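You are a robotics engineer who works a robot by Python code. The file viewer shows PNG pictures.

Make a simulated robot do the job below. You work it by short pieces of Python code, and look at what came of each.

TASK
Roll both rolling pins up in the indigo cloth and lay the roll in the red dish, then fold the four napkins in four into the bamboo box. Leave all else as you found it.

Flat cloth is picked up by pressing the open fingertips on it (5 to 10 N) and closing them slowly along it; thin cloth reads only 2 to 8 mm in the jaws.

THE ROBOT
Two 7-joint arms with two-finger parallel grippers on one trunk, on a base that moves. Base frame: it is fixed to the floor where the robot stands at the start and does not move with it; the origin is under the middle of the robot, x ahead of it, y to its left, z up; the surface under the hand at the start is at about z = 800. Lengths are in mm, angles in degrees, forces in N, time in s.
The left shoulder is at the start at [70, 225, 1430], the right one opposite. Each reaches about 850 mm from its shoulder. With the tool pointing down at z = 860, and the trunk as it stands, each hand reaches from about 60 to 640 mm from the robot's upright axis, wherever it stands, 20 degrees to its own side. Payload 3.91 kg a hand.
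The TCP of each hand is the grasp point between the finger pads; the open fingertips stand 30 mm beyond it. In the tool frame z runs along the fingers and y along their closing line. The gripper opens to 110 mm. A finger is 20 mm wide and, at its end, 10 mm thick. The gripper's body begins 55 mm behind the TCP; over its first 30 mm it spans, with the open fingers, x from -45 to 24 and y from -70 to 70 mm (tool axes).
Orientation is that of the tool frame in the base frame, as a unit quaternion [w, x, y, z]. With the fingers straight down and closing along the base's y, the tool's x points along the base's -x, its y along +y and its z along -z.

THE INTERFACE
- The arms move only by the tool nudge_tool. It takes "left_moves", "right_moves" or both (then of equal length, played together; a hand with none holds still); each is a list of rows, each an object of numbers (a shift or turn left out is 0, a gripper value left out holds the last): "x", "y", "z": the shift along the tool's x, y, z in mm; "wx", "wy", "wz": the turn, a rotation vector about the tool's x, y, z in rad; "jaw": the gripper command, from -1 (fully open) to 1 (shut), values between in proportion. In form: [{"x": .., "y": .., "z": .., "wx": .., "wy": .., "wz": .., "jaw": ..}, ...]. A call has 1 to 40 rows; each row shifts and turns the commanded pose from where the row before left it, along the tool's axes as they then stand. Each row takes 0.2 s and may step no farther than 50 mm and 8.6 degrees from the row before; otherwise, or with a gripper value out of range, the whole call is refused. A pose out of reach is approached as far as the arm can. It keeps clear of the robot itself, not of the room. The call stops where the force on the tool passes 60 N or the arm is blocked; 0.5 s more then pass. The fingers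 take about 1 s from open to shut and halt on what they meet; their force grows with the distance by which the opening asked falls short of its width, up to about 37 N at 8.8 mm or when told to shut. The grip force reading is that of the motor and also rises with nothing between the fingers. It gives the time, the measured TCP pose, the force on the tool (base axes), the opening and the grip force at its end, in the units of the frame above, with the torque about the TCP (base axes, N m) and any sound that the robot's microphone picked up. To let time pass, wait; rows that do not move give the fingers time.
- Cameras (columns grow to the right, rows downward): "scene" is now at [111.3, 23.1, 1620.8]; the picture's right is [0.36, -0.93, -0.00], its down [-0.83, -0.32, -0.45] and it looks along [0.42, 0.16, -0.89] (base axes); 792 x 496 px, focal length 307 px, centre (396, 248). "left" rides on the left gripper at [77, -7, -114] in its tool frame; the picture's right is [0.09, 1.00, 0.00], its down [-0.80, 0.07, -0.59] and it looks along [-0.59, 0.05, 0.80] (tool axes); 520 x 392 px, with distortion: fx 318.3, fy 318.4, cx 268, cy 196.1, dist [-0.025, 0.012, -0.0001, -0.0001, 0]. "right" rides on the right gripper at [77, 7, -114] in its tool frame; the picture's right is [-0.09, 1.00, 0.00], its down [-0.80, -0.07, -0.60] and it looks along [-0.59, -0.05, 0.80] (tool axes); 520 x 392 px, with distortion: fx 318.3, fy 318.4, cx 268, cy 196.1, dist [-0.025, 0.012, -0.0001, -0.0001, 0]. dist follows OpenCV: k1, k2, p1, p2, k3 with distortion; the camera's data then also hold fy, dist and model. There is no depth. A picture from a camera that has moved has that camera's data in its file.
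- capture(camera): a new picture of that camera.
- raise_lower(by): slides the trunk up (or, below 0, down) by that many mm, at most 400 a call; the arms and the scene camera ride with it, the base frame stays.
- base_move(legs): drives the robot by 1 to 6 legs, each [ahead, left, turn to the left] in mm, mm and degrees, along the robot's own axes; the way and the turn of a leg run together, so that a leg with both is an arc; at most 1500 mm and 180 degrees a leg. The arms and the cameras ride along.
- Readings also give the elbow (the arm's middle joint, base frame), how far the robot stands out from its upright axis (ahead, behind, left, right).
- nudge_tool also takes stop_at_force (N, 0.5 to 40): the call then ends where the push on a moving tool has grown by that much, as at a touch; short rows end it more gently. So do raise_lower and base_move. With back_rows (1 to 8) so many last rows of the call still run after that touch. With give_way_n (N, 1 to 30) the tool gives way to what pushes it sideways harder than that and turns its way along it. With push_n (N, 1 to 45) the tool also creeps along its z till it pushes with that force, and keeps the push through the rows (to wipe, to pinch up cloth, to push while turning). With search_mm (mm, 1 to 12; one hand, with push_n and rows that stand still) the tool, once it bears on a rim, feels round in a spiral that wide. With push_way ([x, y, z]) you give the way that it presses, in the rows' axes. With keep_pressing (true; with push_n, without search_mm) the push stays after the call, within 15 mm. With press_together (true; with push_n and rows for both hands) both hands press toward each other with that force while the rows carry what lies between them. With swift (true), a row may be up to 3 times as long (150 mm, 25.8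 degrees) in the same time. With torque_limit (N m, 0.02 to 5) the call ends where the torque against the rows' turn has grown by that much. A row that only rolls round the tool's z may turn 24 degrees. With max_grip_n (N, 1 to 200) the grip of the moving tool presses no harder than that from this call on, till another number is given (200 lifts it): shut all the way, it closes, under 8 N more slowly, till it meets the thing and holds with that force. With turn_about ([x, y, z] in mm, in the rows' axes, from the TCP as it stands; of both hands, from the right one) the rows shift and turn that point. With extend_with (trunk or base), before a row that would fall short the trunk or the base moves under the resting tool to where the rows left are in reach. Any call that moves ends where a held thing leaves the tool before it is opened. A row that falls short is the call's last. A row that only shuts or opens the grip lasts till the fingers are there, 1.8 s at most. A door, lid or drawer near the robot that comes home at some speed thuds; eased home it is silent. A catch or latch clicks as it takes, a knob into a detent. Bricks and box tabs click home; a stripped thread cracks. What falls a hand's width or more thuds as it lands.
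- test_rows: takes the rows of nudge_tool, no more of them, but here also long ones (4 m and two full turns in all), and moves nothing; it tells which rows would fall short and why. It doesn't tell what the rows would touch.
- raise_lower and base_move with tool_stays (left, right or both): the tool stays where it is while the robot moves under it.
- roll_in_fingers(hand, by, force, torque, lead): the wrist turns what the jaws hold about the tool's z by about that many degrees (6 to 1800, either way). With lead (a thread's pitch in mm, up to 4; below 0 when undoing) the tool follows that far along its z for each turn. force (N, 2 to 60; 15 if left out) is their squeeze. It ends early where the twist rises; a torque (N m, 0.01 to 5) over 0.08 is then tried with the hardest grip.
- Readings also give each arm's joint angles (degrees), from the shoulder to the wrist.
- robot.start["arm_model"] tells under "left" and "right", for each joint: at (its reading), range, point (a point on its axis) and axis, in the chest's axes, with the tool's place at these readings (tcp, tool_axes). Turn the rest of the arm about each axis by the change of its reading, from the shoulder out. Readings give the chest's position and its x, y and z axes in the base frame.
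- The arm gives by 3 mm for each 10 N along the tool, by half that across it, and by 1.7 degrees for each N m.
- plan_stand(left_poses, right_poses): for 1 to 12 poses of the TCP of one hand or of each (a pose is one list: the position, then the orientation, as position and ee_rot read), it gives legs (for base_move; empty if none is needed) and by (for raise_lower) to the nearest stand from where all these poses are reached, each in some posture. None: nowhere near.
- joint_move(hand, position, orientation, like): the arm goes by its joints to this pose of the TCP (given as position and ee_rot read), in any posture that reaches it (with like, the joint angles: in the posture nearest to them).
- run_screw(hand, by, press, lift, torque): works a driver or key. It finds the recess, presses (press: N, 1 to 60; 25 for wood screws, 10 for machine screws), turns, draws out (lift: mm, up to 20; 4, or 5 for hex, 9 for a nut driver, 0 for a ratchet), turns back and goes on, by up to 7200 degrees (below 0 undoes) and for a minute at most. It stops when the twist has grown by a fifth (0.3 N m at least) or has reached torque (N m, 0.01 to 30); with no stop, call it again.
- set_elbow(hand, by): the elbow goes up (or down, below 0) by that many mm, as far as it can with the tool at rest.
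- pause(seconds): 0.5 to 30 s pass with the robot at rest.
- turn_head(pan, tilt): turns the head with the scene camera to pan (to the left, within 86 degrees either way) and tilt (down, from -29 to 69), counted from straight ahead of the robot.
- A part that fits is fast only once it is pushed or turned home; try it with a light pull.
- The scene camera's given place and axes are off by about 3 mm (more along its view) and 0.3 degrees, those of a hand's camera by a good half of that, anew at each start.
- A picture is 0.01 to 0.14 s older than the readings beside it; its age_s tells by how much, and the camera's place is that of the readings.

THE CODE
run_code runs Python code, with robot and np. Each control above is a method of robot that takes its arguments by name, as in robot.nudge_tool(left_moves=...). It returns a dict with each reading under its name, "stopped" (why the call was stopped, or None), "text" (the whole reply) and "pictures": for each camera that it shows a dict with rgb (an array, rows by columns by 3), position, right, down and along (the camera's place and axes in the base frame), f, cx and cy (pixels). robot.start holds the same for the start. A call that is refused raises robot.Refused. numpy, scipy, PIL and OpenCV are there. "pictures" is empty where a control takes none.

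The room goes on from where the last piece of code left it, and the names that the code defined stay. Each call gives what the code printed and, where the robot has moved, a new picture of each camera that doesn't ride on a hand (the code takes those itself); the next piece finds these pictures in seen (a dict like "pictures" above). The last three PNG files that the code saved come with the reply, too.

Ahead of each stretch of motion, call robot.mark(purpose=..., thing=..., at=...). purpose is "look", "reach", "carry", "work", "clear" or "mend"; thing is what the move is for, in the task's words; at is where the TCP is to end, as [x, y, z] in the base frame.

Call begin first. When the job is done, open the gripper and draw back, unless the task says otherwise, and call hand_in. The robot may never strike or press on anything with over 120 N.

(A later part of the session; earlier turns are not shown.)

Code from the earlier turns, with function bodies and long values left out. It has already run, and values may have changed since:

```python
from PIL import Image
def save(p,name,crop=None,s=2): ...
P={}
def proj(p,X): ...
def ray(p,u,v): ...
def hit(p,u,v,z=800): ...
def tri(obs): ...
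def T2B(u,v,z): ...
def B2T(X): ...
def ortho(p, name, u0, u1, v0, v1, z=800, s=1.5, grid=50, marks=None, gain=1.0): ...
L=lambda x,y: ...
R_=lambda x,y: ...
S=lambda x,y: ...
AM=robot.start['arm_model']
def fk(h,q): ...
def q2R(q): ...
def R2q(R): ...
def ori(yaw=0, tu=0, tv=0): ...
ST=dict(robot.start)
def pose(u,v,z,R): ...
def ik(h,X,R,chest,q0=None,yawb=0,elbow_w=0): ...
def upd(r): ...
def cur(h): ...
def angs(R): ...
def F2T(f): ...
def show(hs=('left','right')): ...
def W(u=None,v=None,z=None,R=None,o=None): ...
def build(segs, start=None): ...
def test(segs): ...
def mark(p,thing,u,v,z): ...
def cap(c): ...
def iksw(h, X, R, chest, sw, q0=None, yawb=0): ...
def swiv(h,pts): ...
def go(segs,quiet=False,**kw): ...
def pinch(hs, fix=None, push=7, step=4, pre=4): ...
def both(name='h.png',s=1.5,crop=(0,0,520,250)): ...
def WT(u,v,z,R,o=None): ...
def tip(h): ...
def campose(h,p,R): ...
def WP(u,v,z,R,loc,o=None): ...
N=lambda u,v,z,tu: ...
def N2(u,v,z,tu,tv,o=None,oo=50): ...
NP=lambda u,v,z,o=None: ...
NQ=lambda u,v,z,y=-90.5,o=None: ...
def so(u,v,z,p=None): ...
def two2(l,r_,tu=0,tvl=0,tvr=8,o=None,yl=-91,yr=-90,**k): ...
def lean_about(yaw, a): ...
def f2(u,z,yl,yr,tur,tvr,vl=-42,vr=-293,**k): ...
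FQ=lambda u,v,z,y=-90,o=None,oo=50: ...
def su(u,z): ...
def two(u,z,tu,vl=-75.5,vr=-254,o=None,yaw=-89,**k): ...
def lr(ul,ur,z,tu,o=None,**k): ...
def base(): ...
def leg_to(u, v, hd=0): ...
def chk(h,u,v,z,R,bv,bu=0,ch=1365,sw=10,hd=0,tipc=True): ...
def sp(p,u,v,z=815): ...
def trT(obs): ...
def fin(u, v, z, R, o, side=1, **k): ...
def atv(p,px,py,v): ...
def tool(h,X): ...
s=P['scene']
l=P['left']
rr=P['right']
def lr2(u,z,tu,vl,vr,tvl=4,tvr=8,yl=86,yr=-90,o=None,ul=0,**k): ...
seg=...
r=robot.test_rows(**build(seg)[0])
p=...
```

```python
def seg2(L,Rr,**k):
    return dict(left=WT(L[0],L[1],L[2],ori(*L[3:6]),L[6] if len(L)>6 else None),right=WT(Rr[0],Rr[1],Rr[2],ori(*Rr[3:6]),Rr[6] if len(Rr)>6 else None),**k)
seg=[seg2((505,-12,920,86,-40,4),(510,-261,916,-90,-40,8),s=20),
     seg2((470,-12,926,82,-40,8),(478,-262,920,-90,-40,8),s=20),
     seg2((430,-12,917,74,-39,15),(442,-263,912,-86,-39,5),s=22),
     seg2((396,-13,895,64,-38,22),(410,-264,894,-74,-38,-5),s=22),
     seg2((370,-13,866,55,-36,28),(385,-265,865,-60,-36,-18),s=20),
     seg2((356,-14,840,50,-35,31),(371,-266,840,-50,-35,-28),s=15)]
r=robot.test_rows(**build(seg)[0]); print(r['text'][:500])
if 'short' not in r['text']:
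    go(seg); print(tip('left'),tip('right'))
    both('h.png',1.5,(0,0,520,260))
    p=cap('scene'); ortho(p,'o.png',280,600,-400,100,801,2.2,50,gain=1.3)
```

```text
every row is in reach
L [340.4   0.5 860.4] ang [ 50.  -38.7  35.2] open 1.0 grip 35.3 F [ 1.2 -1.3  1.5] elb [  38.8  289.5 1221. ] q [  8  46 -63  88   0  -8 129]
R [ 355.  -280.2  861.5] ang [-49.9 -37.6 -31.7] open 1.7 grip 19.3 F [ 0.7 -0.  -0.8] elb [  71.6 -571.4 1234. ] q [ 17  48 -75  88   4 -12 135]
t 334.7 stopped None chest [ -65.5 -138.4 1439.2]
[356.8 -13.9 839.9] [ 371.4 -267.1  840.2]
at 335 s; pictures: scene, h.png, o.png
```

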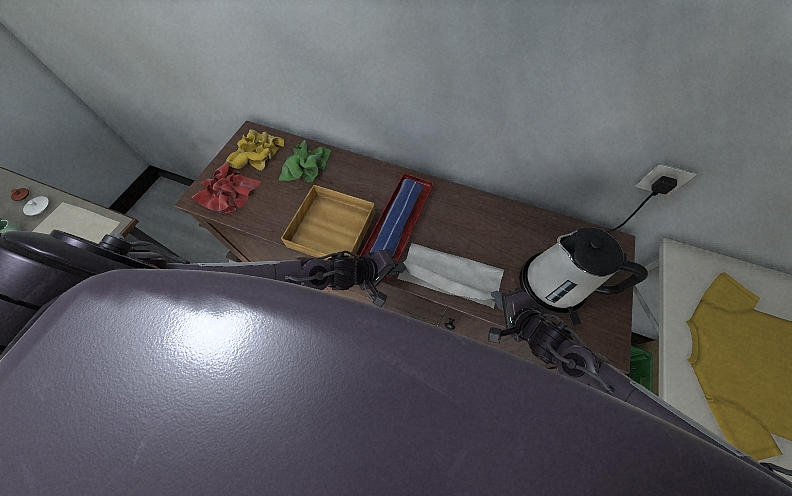

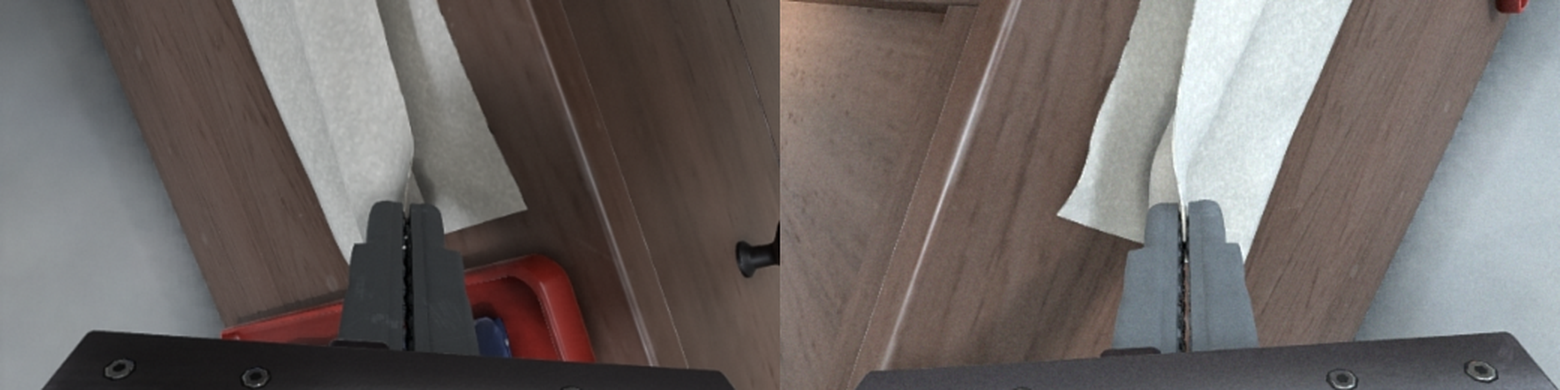

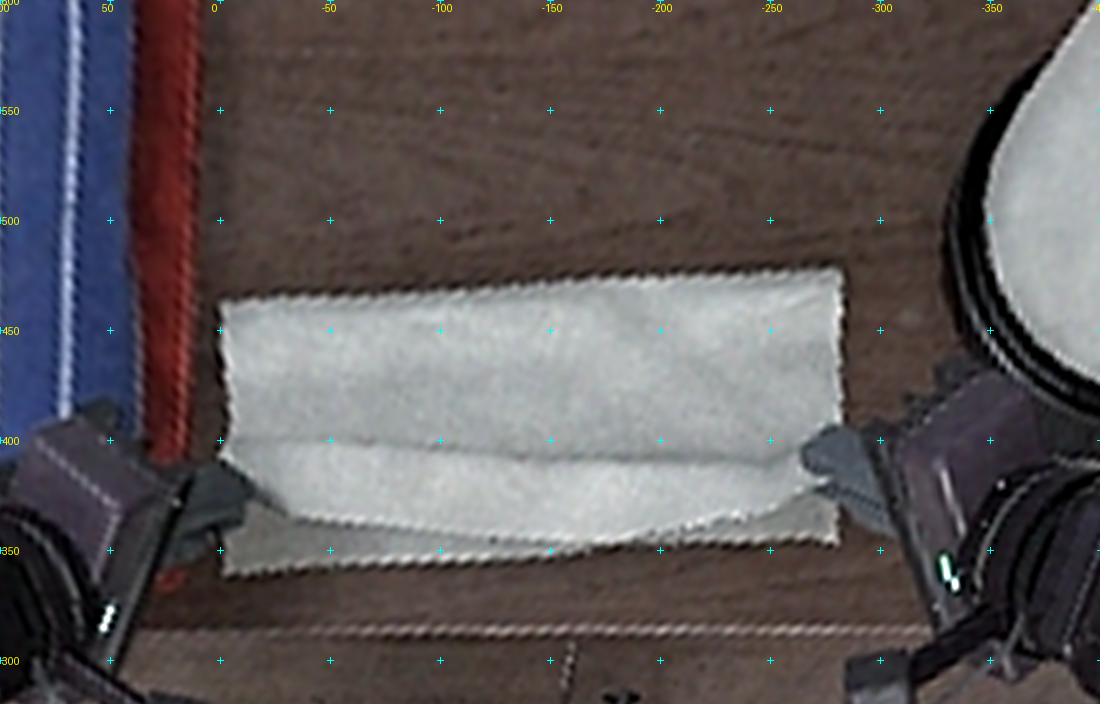

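```python
mark('mend','white napkin, first fold',345,-140,860)
seg=[seg2((385,-13,880,58,-37,26),(400,-264,878,-66,-37,-12),s=26),
     seg2((435,-12,922,70,-39,16),(447,-263,917,-84,-39,5),s=30),
     seg2((482,-12,928,78,-40,10),(492,-262,923,-90,-40,8),s=26),
     seg2((518,-12,908,80,-40,8),(528,-262,904,-90,-40,8),s=22),
     seg2((518,-12,892,80,-40,8),(529,-262,888,-90,-40,8),s=16),
     seg2((488,-12,897,78,-40,10),(499,-262,892,-90,-40,8),s=16),
     seg2((450,-12,898,73,-39,15),(462,-263,893,-88,-39,6),s=20),
     seg2((412,-13,885,65,-38,22),(425,-264,881,-78,-38,-3),s=20),
     seg2((380,-13,862,56,-36,28),(394,-265,860,-64,-36,-16),s=20),
     seg2((356,-14,838,50,-35,31),(372,-266,838,-50,-35,-28),s=15)]
r=robot.test_rows(**build(seg)[0]); print(r['text'][:500])
if 'short' not in r['text']:
    go(seg); print(tip('left'),tip('right'))
    both('h.png',1.5,(0,0,520,260))
    p=cap('scene'); ortho(p,'o.png',280,600,-400,100,801,2.2,50,gain=1.3)
```

```text
every row is in reach
L [338.7   0.8 858.8] ang [ 49.9 -38.3  35.1] open 1.0 grip 35.3 F [ 2.3 -2.4  2.4] elb [  39.   290.5 1221. ] q [  8  46 -64  88   0  -8 129]
R [ 355.4 -278.   860.1] ang [-49.9 -38.1 -32. ] open 1.7 grip 19.9 F [ 0.1  0.4 -1.3] elb [  68.  -568.7 1230. ] q [ 16  47 -73  87   4 -12 134]
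t 340.8 stopped None chest [ -65.7 -138.5 1438.7]
[355.  -13.7 838.2] [ 372.  -264.7  838.9]
at 341 s; pictures: scene, h.png, o.png
```

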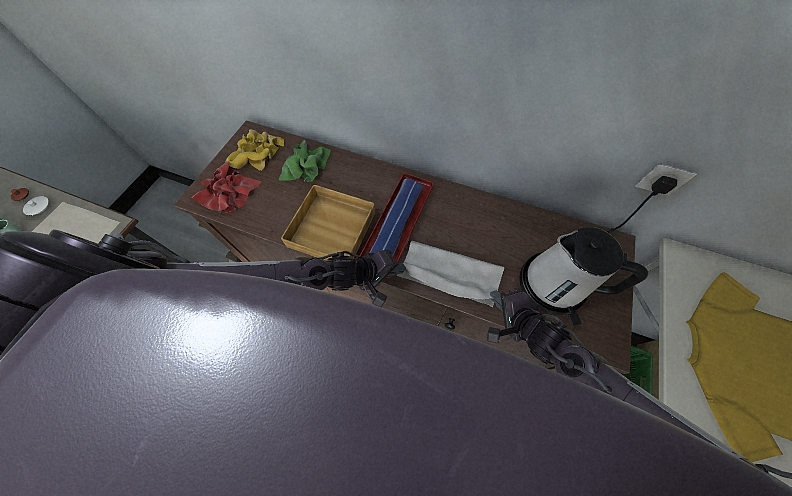

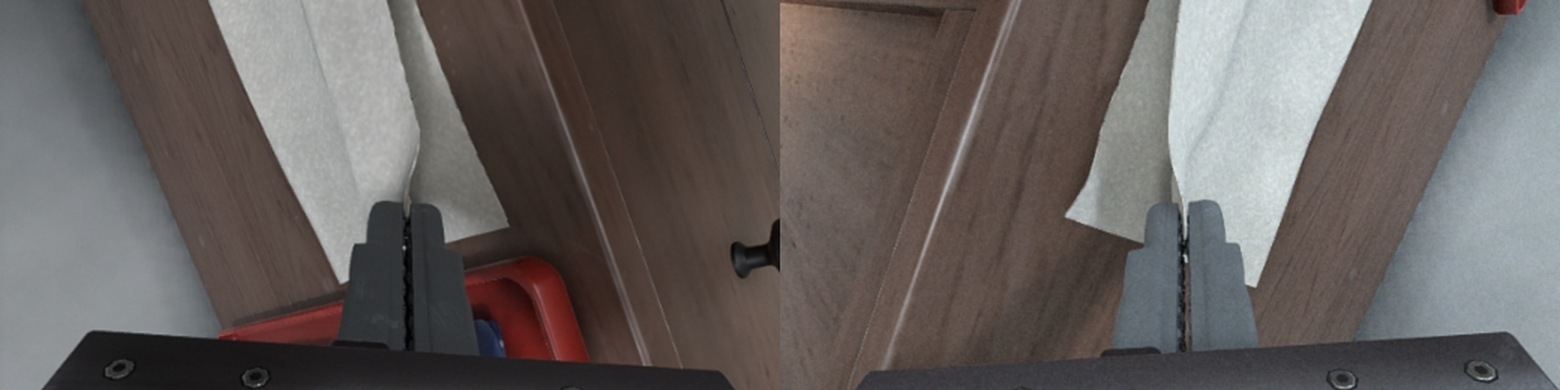

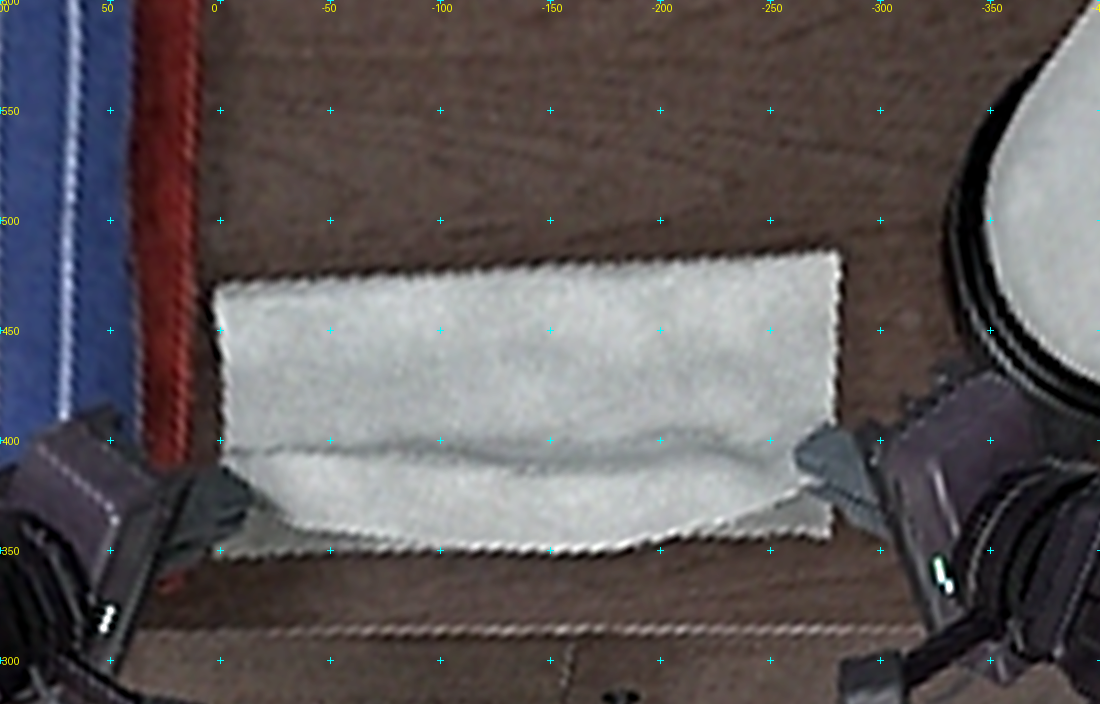

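```python
s=P['scene'];l=P['left'];rr=P['right']
print('fold L',trT([(l,340/1.5,285/1.5),sp(s,469,2,801)]))
print('fold R',trT([(rr,1257/1.5-520,287/1.5),sp(s,486,-281,801)]))
print('corner L',np.round(B2T(hit(l,509/1.5,225/1.5,801)),1),'corner R',np.round(B2T(hit(rr,1065/1.5-520,216/1.5,801)),1))
save(l,'l.png',(120,0,400,200),4); save(rr,'r.png',(150,0,430,200),4); save(s,'s.png',(385,225,525,320),9)
```

```text
fold L (array([468. ,   0.3, 802.6]), [array([0.3, 1.6]), array([0.4, 0.2])])
fold R (array([ 478.3, -278.7,  815.7]), [array([ 0.1, -0.7]), array([0.2, 0. ])])
corner L [342.3  -0.3 801. ] corner R [ 354.5 -278.3  801. ]
at 341 s; pictures: l.png, r.png, s.png
```

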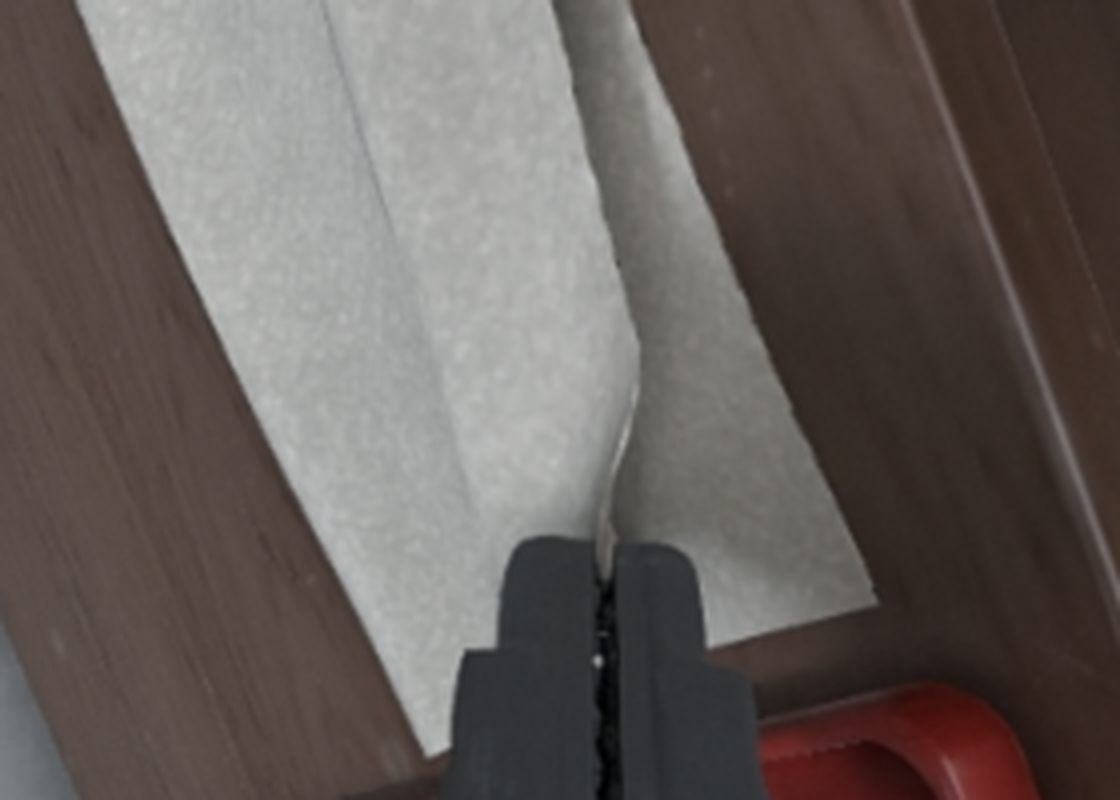

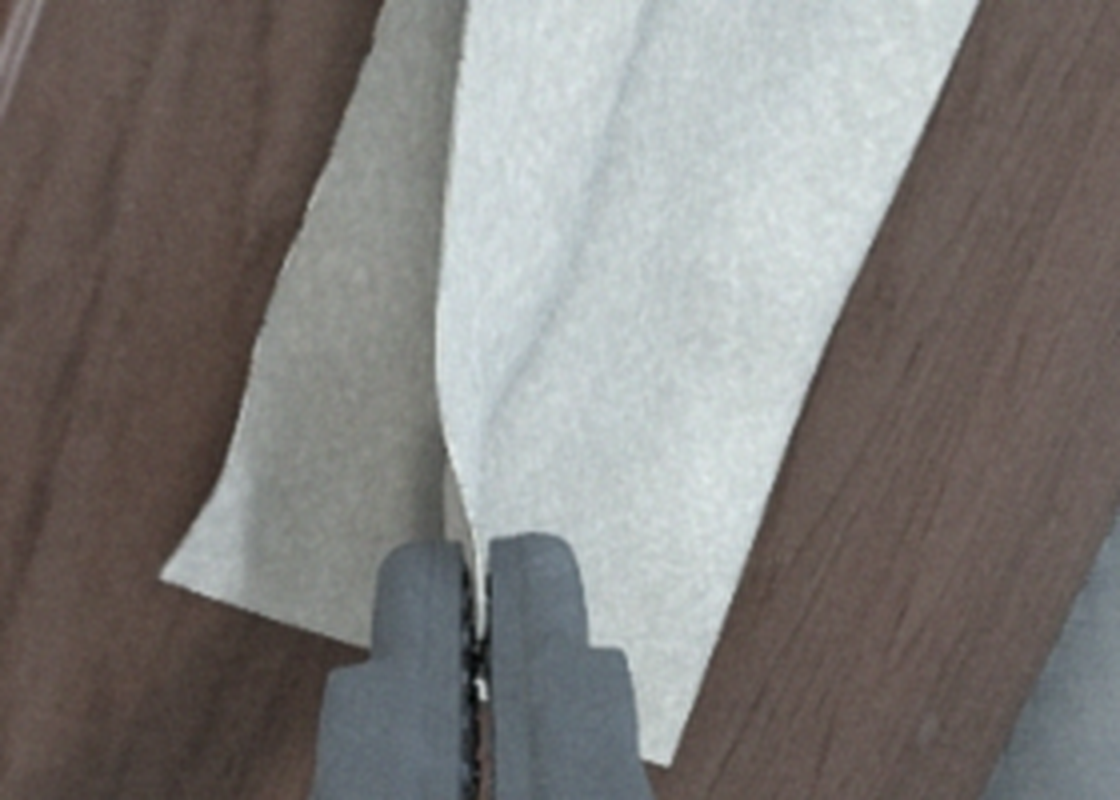

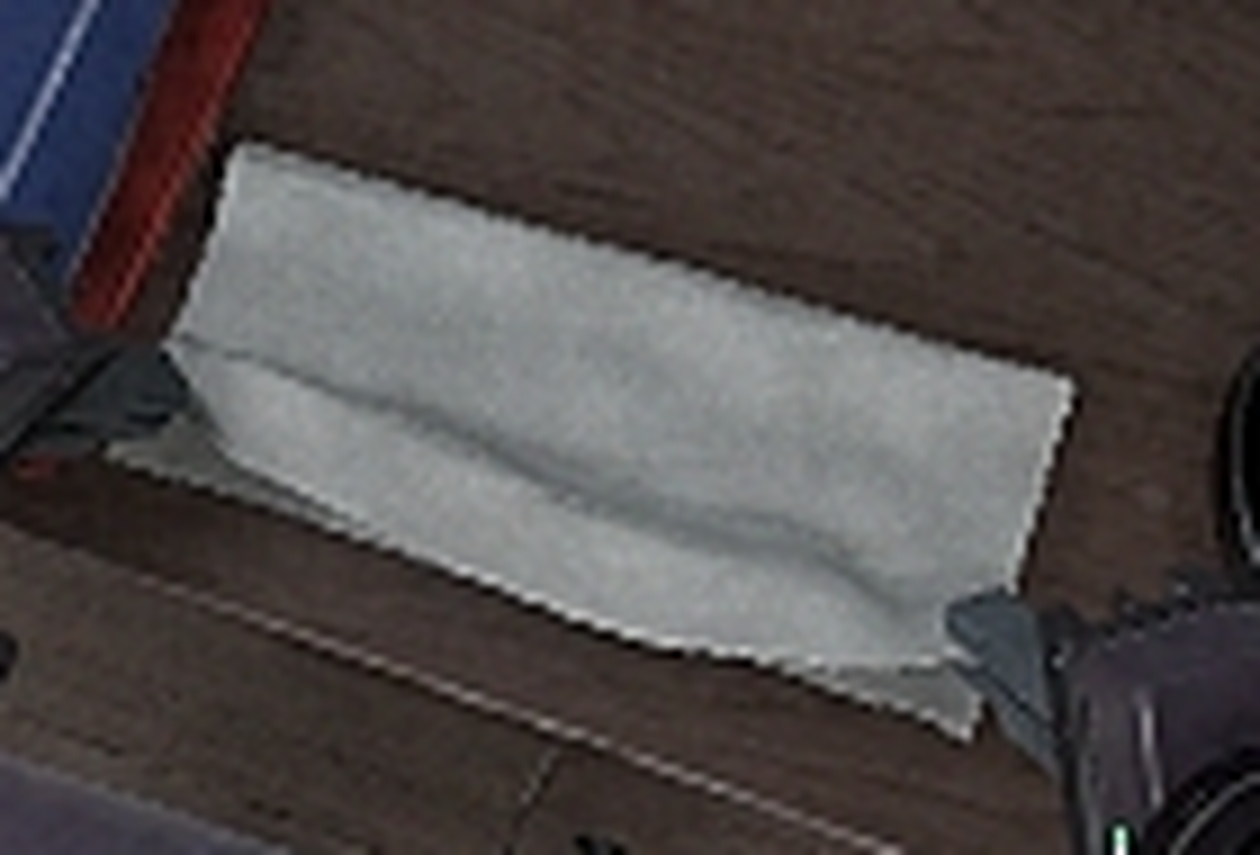

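```python
a=ortho(rr,None,330,400,-290,-140,801,7,10); b=ortho(l,None,320,390,-140,10,801,7,10)
im=Image.new('RGB',(a.width,a.height*2));im.paste(a,(0,0));im.paste(b,(0,a.height));im.save('o.png')
```

```text
at 341 s; pictures: o.png
```

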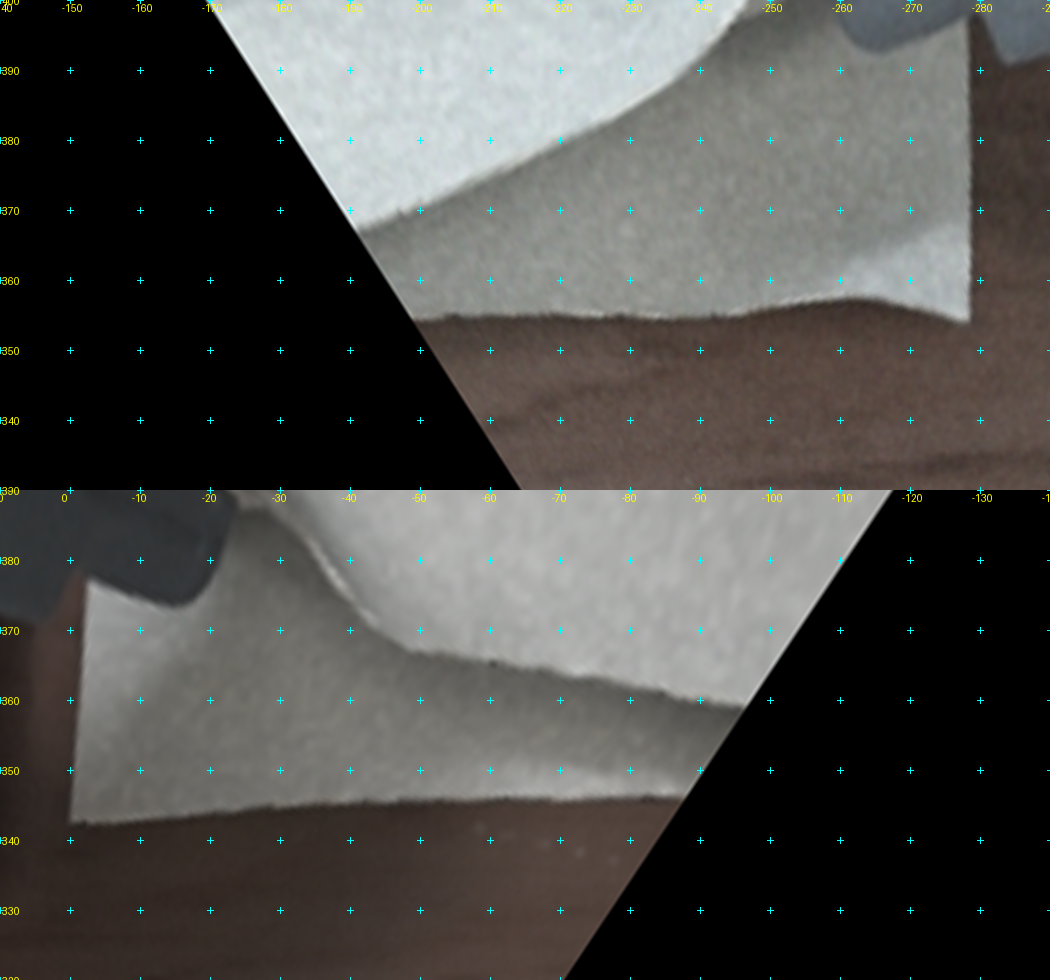

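```python
mark('work','white napkin, first fold',335,-140,835)
Lo=(50,-37,31);Ro=(-50,-36,-29)
go([seg2((345,-12.5,826,*Lo),(363,-265,826,*Ro),s=9),seg2((339,-12,815,*Lo),(357,-265.5,815,*Ro),s=7)])
both('h0.png',1.5,(0,0,520,260))
def release(hs,o=14,back=40,up=25,lift=5):
    # open, then draw back along the tool axis
    s1={};s2={};s3={}
    for h in hs:
        p,R=cur(h);z=B2T(R.apply([0,0,1.]))
        s1[h]=W(p[0],p[1],p[2]+lift,None,o)
        q=p-z*back*0.6+[0,0,lift];s2[h]=W(*q,None,o)
        q=p-z*back+[0,0,lift+up];s3[h]=W(*q,None,o)
    return [dict(s1,n=3),dict(s2,n=2),dict(s3,n=1)]
mark('clear','white napkin',310,-140,890)
go(release(['left','right']))
both('h.png',1.5,(0,0,520,260))
p=cap('scene'); ortho(p,'o.png',280,600,-400,100,803,2.2,50,gain=1.3)
```

```text
L [321.6   2.7 834.8] ang [ 50.4 -40.7  35.6] open 1.0 grip 34.3 F [ 1.3 -1.6  1.6] elb [  29.1  280.  1211. ] q [  5  43 -65  83   6  -4 126]
R [ 340.1 -279.3  836.2] ang [-50.1 -39.2 -33.1] open 1.7 grip 19.7 F [ 0.1 -0.2 -0.1] elb [  64.4 -560.  1221. ] q [ 14  45 -76  82   8  -8 133]
t 342.0 stopped None chest [ -66.  -138.5 1439.6]
L [299.3  21.3 891.7] ang [ 50.4 -40.5  35.5] open 13.9 grip 0.1 F [ 1.6 -1.3  0.8] elb [  10.7  321.6 1252. ] q [  1  55 -62  99   7  -9 128]
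R [ 317.8 -297.5  893.8] ang [-50.1 -38.9 -33. ] open 13.9 grip 0.1 F [ 0.8 -0.3 -0.9] elb [  45.4 -601.5 1262. ] q [ 12  56 -73  98   8 -12 134]
t 344.1 stopped None chest [ -66.1 -138.6 1439.6]
at 344 s; pictures: scene, h0.png, h.png, o.png
```

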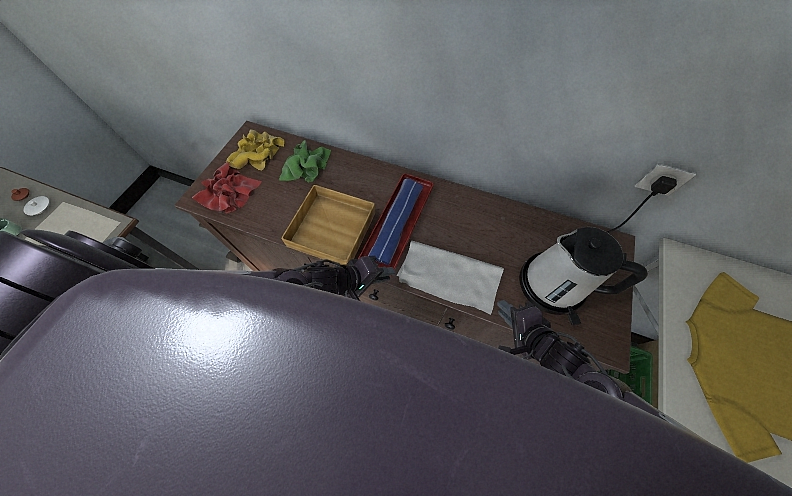

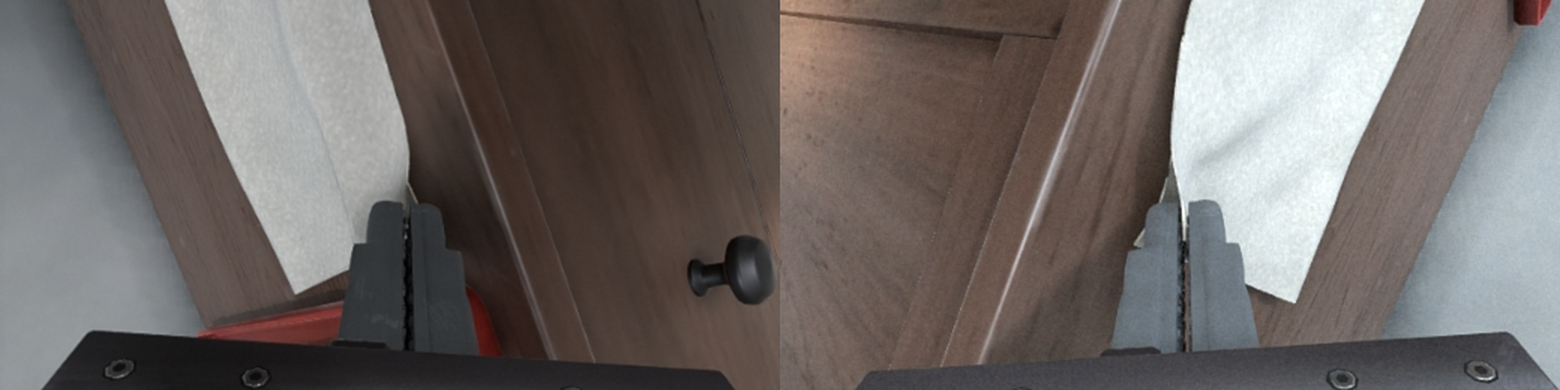

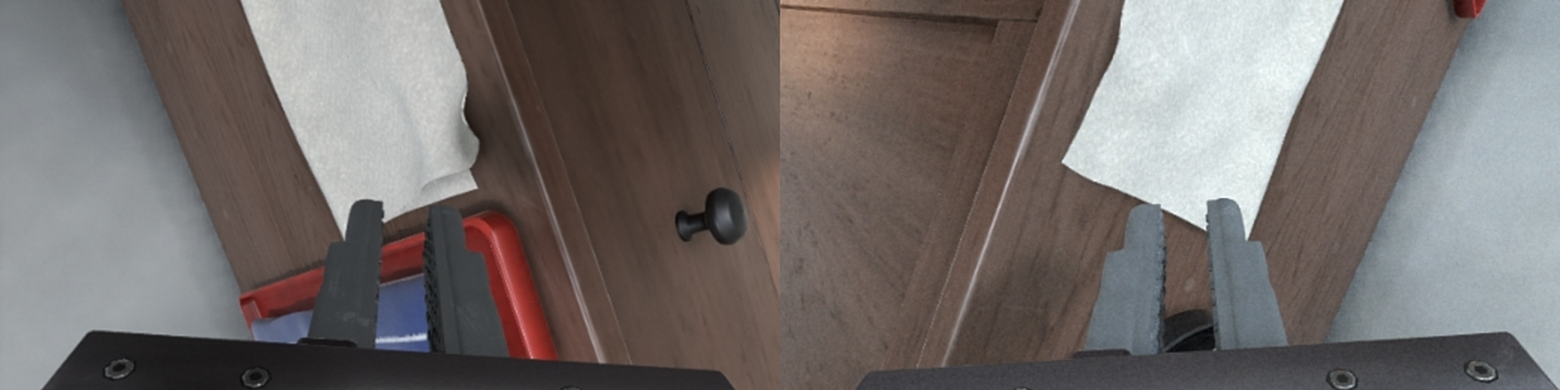

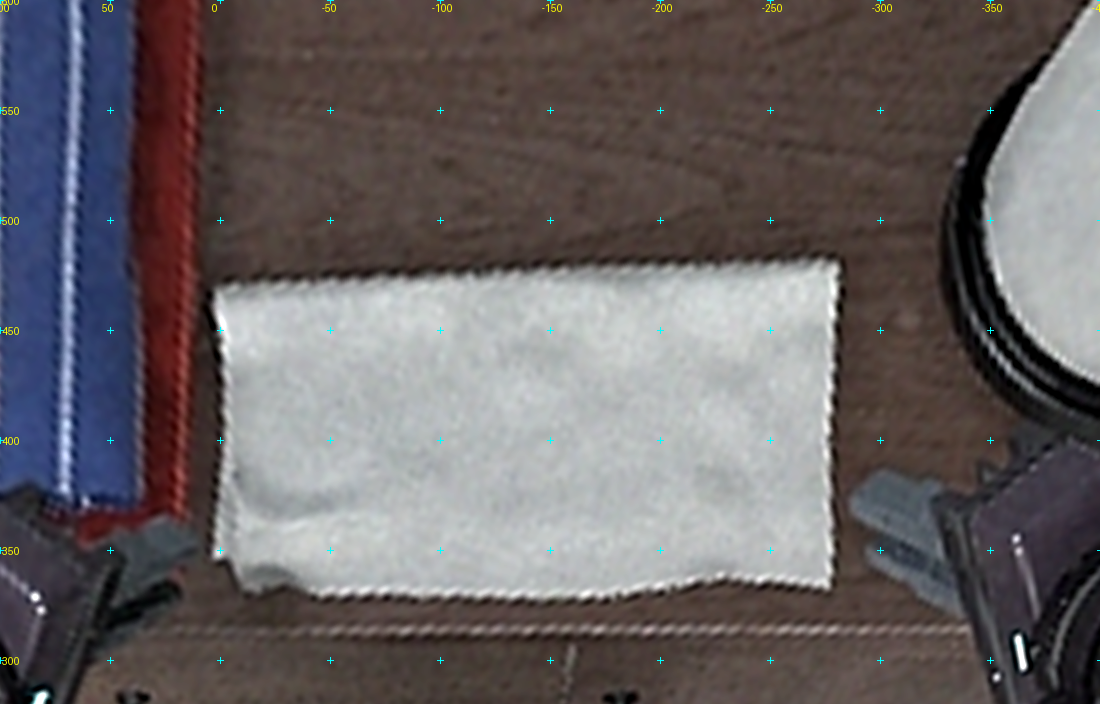

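```python
save(P['left'],'l.png',(240,30,350,150),9)
a=ortho(P['left'],None,300,500,-130,30,803,4,20); b=ortho(P['right'],None,300,500,-300,-140,803,4,20)
im=Image.new('RGB',(a.width*2,a.height));im.paste(a,(0,0));im.paste(b,(a.width,0));im.save('o.png')
```

```text
at 344 s; pictures: l.png, o.png
```

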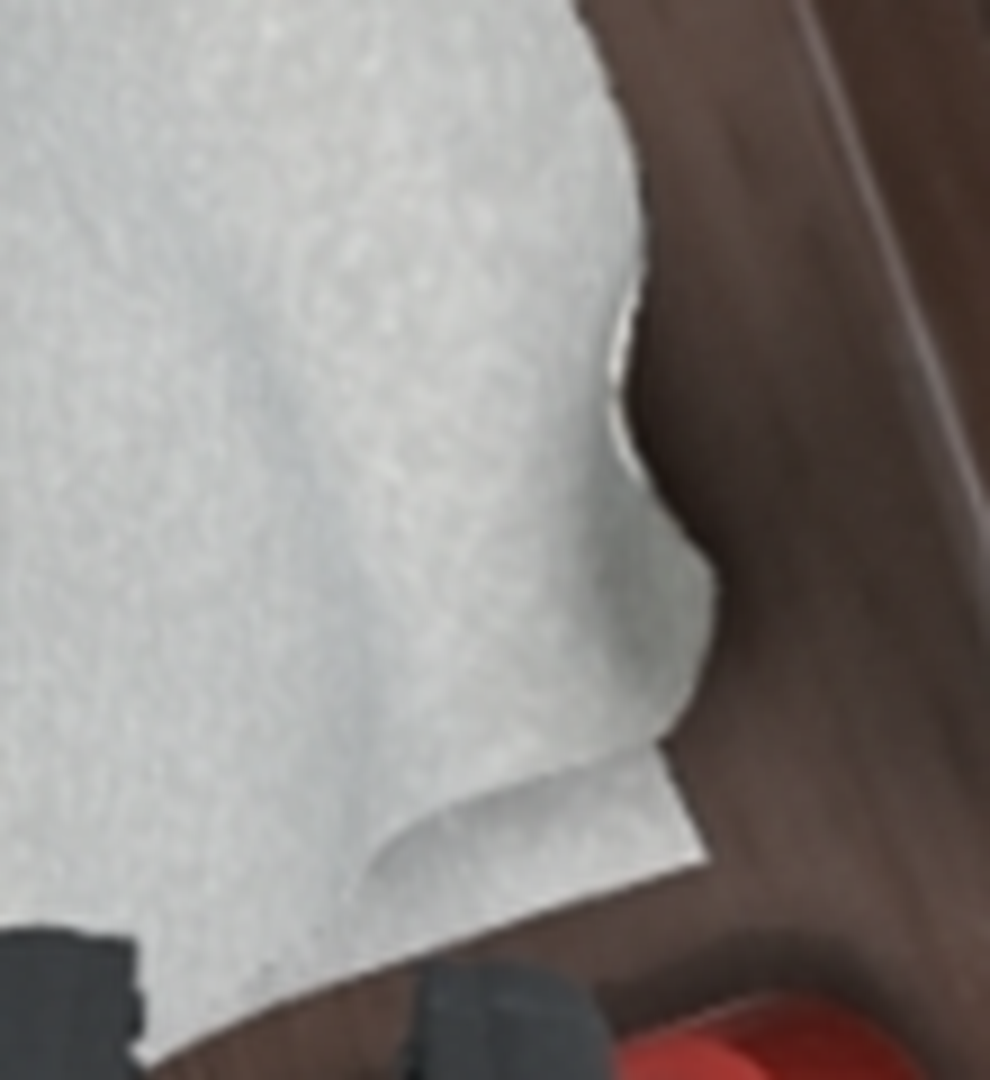

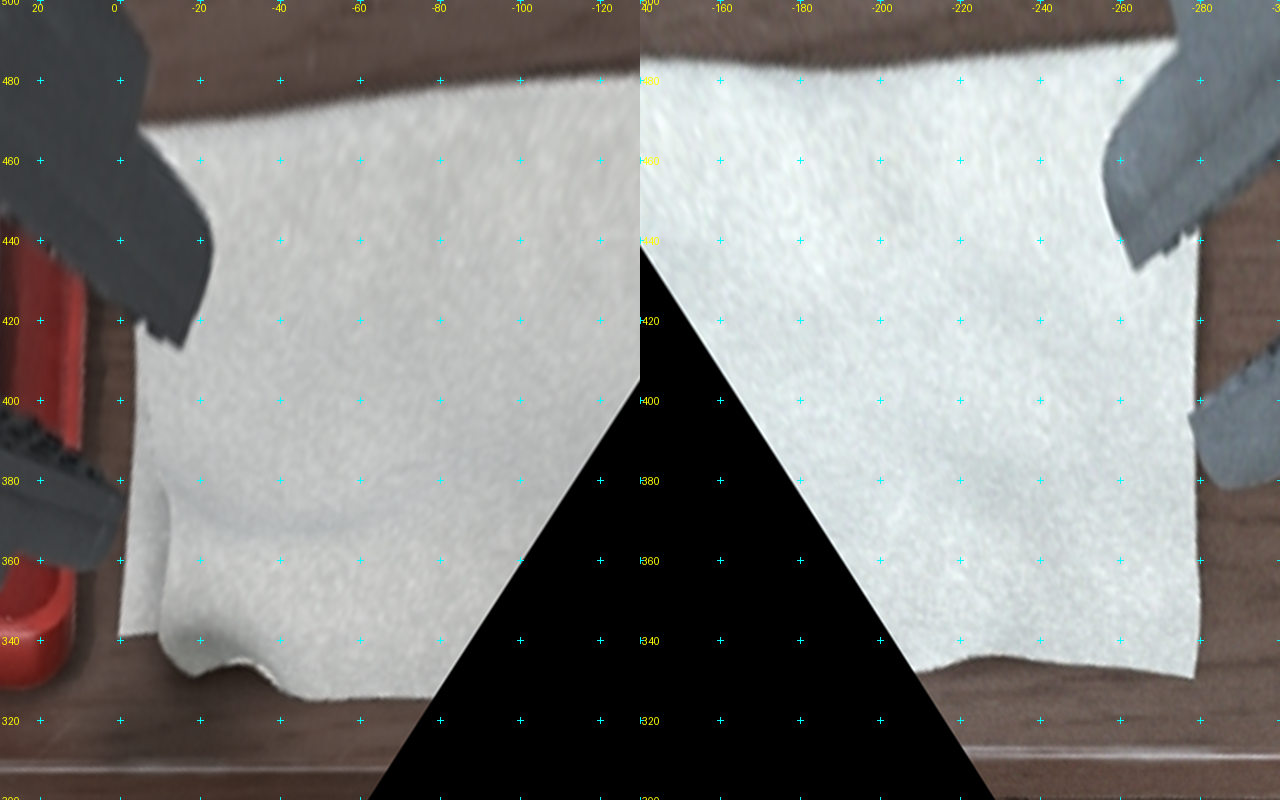

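```python
def ik_best(h,u,v,z,R,bu,bv,ch):
    w=WT(u,v,z,R);out=[]
    for sw in(-10,0,10,20,30,45):
        best=None
        for q7 in(20,90):
            q0=np.array([15,10,-40,70,0,-70,q7],float)
            q,e,el=iksw(h,T2B(w['u'],w['v'],w['z']),R,T2B(bu,bv,ch),sw,q0=q0,yawb=9.4)
            rg=np.array(AM[h]['range']);ok=e<1 and (q>=rg[:,0]).all() and (q<=rg[:,1]).all()
            if ok and best is None: best=(q,el)
        if best is not None: out.append(f"sw{sw}:{best[0]}")
    print(h[0],(u,v-bv,z),out)
for nm,args in dict(farpinch=('left',460,-139,802,ori(2,4)),nearpinch=('right',360,-139,802,ori(2,-22))).items():
    ik_best(*args,-7,-137,1439)
ik_best('left',470,170,985,ori(0,-10),-7,240,1439);ik_best('right',370,170,985,ori(0,-36),-7,240,1439)
ik_best('left',470,305,818,ori(0,0),-7,240,1439);ik_best('right',370,305,818,ori(0,-26),-7,240,1439)
seg=[seg2((365,-20,885,35,-25,20,34),(318,-250,875,-35,-32,-22,34),s=30,ramp=True),seg2((395,-139,872,2,0,0,34),(295,-139,862,2,-26,0,34),s=30)]
r=robot.test_rows(**build(seg)[0]); print(r['text'][:700])
```

```text
l (460, -2, 802) ['sw-10:[ 22 -15 -21  41  11 -70  17]', 'sw0:[ 23 -12 -25  42  -4 -71  33]', 'sw10:[ 25 -10 -28  40 -18 -69  48]', 'sw20:[ 29  -8 -32  37 -28 -66  60]', 'sw30:[ 32  -7 -37  34 -36 -63  70]', 'sw45:[ 37  -7 -44  29 -44 -56  80]']
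r (360, -2, 802) ['sw-10:[ -9   0 -45  77  34 -50  12]', 'sw0:[ -4   5 -52  78  30 -53  23]', 'sw10:[  0  10 -59  78  25 -56  35]', 'sw20:[  6  14 -66  79  18 -59  49]', 'sw30:[ 12  17 -73  80   9 -60  64]', 'sw45:[ 23  19 -84  80  -6 -61  87]']
l (470, -70, 985) ['sw-10:[ 22 -22 -43  65  81 -83 -34]', 'sw0:[ 22 -16 -49  70  67 -89 -16]', 'sw10:[ 22  -9 -34  76 -44 -91  79]', 'sw20:[ 30 -10 -34  67 -76 -86 111]', 'sw30:[ 36  -8 -40  64 -84 -79 123]']
r (370, -70, 985) ['sw-10:[-22   7 -45 117  59 -50 -19]', 'sw0:[-16  14 -51 117  63 -54 -12]', 'sw10:[ -9  20 -59 117  65 -58  -5]', 'sw20:[ -1  26 -67 116  67 -63   2]', 'sw30:[  7  30 -75 116  67 -67  12]', 'sw45:[ 21  36 -89 117  59 -73  32]']
l (470, 65, 818) ['sw-10:[ 14 -10 -17  58  19 -73   1]', 'sw0:[ 14  -6 -21  59   0 -74  21]', 'sw10:[ 17  -1 -24  58 -19 -73  42]', 'sw20:[ 21   2 -28  55 -34 -69  58]', 'sw30:[ 25   4 -34  52 -44 -65  71]', 'sw45:[ 32   6 -45  48 -53 -56  86]']
r (370, 65, 818) ['sw-10:[ -2  -6 -55  68  42 -48  18]', 'sw0:[  2  -2 -62  69  38 -53  28]', 'sw10:[  7   2 -69  70  33 -57  40]', 'sw20:[ 12   5 -75  71  25 -61  53]', 'sw30:[ 18   7 -82  72  15 -63  68]', 'sw45:[ 27   9 -90  73  -3 -64  93]']
every row is in reach
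at 344 s; pictures: scene
```

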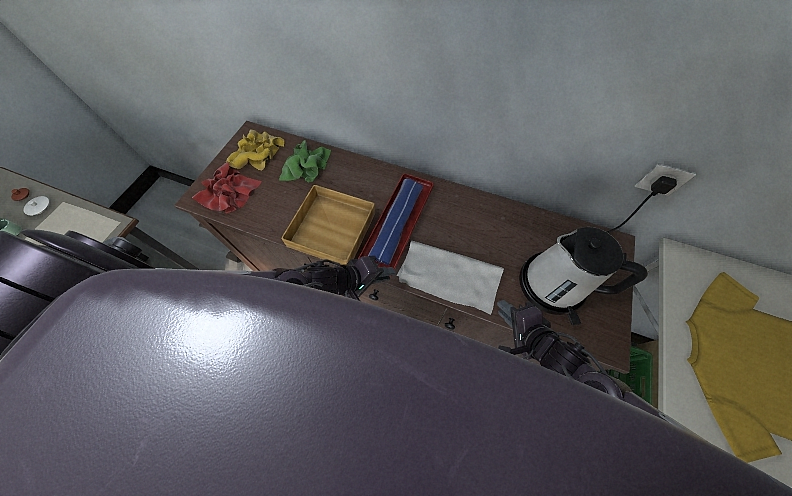

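```python
for tl,tr_ in((0,-5),(0,-14),(3,-17),(5,-18)):
    seg=[seg2((365,-20,885,35,-25,20,34),(318,-250,875,-35,-32,-22,34),s=30,ramp=True),seg2((395,-139,865,2,tl,0,34),(295,-139,865,2,tr_,0,34),s=30)]
    r=robot.test_rows(**build(seg)[0]); print(tl,tr_,r['text'][:420])
```

```text
0 -5 left hand would fall short: row 10 (row 10: the arm would meet the other arm; short by 11.0 mm and 4.0 degrees; another posture of the arm reaches the last pose; with extend_with the robot looks for a place from which the rows are in reach)
right hand would fall short: row 10 (row 10: the arm would meet the other arm; short by 10.0 mm and 4.0 degrees; another posture of the arm reaches the last pose; with extend_with
0 -14 every row is in reach
3 -17 every row is in reach
5 -18 every row is in reach
at 344 s; pictures: scene
```

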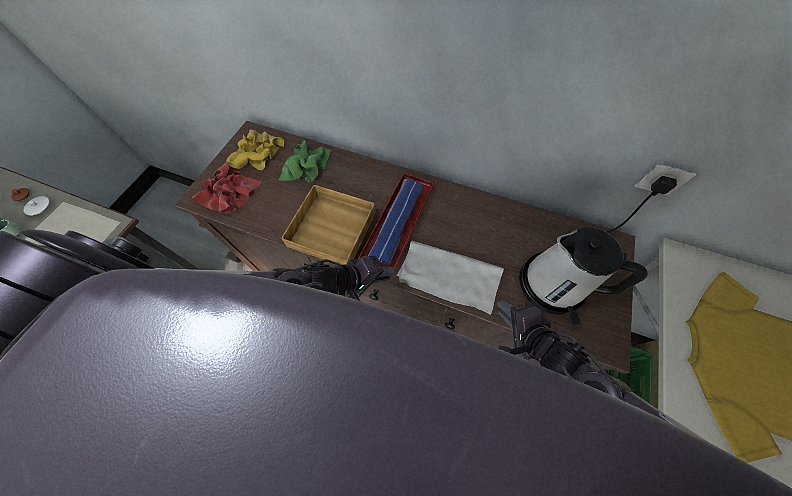

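```python
mark('reach','white napkin, middle line',410,-139,880)
seg=[seg2((365,-20,875,35,-23,20,34),(318,-250,868,-35,-30,-22,34),s=30,ramp=True),seg2((395,-139,850,2,3,0,34),(295,-139,850,2,-20,0,34),s=30)]
r=robot.test_rows(**build(seg)[0]); print(r['text'][:300])
if 'short' not in r['text']:
    go(seg)
    r=upd(robot.base_move(legs=[[64,0,0]])); print(r['stopped']); show(); print(base(),tip('left'),tip('right'))
    both('h.png',1.5,(0,0,520,260))
    a=ortho(P['left'],None,300,520,-300,20,804,3,20); b=ortho(P['right'],None,300,520,-300,20,803,3,20)
    im=Image.new('RGB',(a.width,a.height*2));im.paste(a,(0,0));im.paste(b,(0,a.height));im.save('o.png')
```

```text
every row is in reach
L [ 396.  -139.7  880.4] ang [ 1.9  2.6 -0.1] open 34.0 grip 0.1 F [ 0.9 -0.1  0.1] elb [ 221.7   71.8 1238. ] q [ 46   1 -70  44 -67 -39 119]
R [ 283.8 -138.9  877.9] ang [  2.1 -20.2  -0.2] open 33.7 grip 0.0 F [-0.1 -1.4 -1.2] elb [ 133.7 -460.  1188. ] q [ 27  23 -83  90 -24 -66 104]
t 346.5 stopped None chest [ -64.4 -138.8 1439.6]
None
L [ 462.5 -139.6  879.8] ang [1.9 2.8 0. ] open 34.0 grip 0.1 F [ 1.  -0.4  0.1] elb [ 286.6   72.2 1238. ] q [ 46   1 -70  44 -67 -39 119]
R [ 350.3 -139.5  877.6] ang [  1.9 -20.1  -0.3] open 33.7 grip 0.1 F [ 0.3 -0.1  0.7] elb [ 198.4 -460.6 1188. ] q [ 27  23 -83  90 -24 -66 104]
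t 348.2 stopped None chest [   2.8 -139.  1439.5]
(np.float64(-3.814414147929962), np.float64(-135.69915344138323), np.float64(-1.7763568394002505e-15)) [ 461.1 -139.6  849.8] [ 360.6 -139.3  849.4]
at 348 s; pictures: scene, h.png, o.png
```

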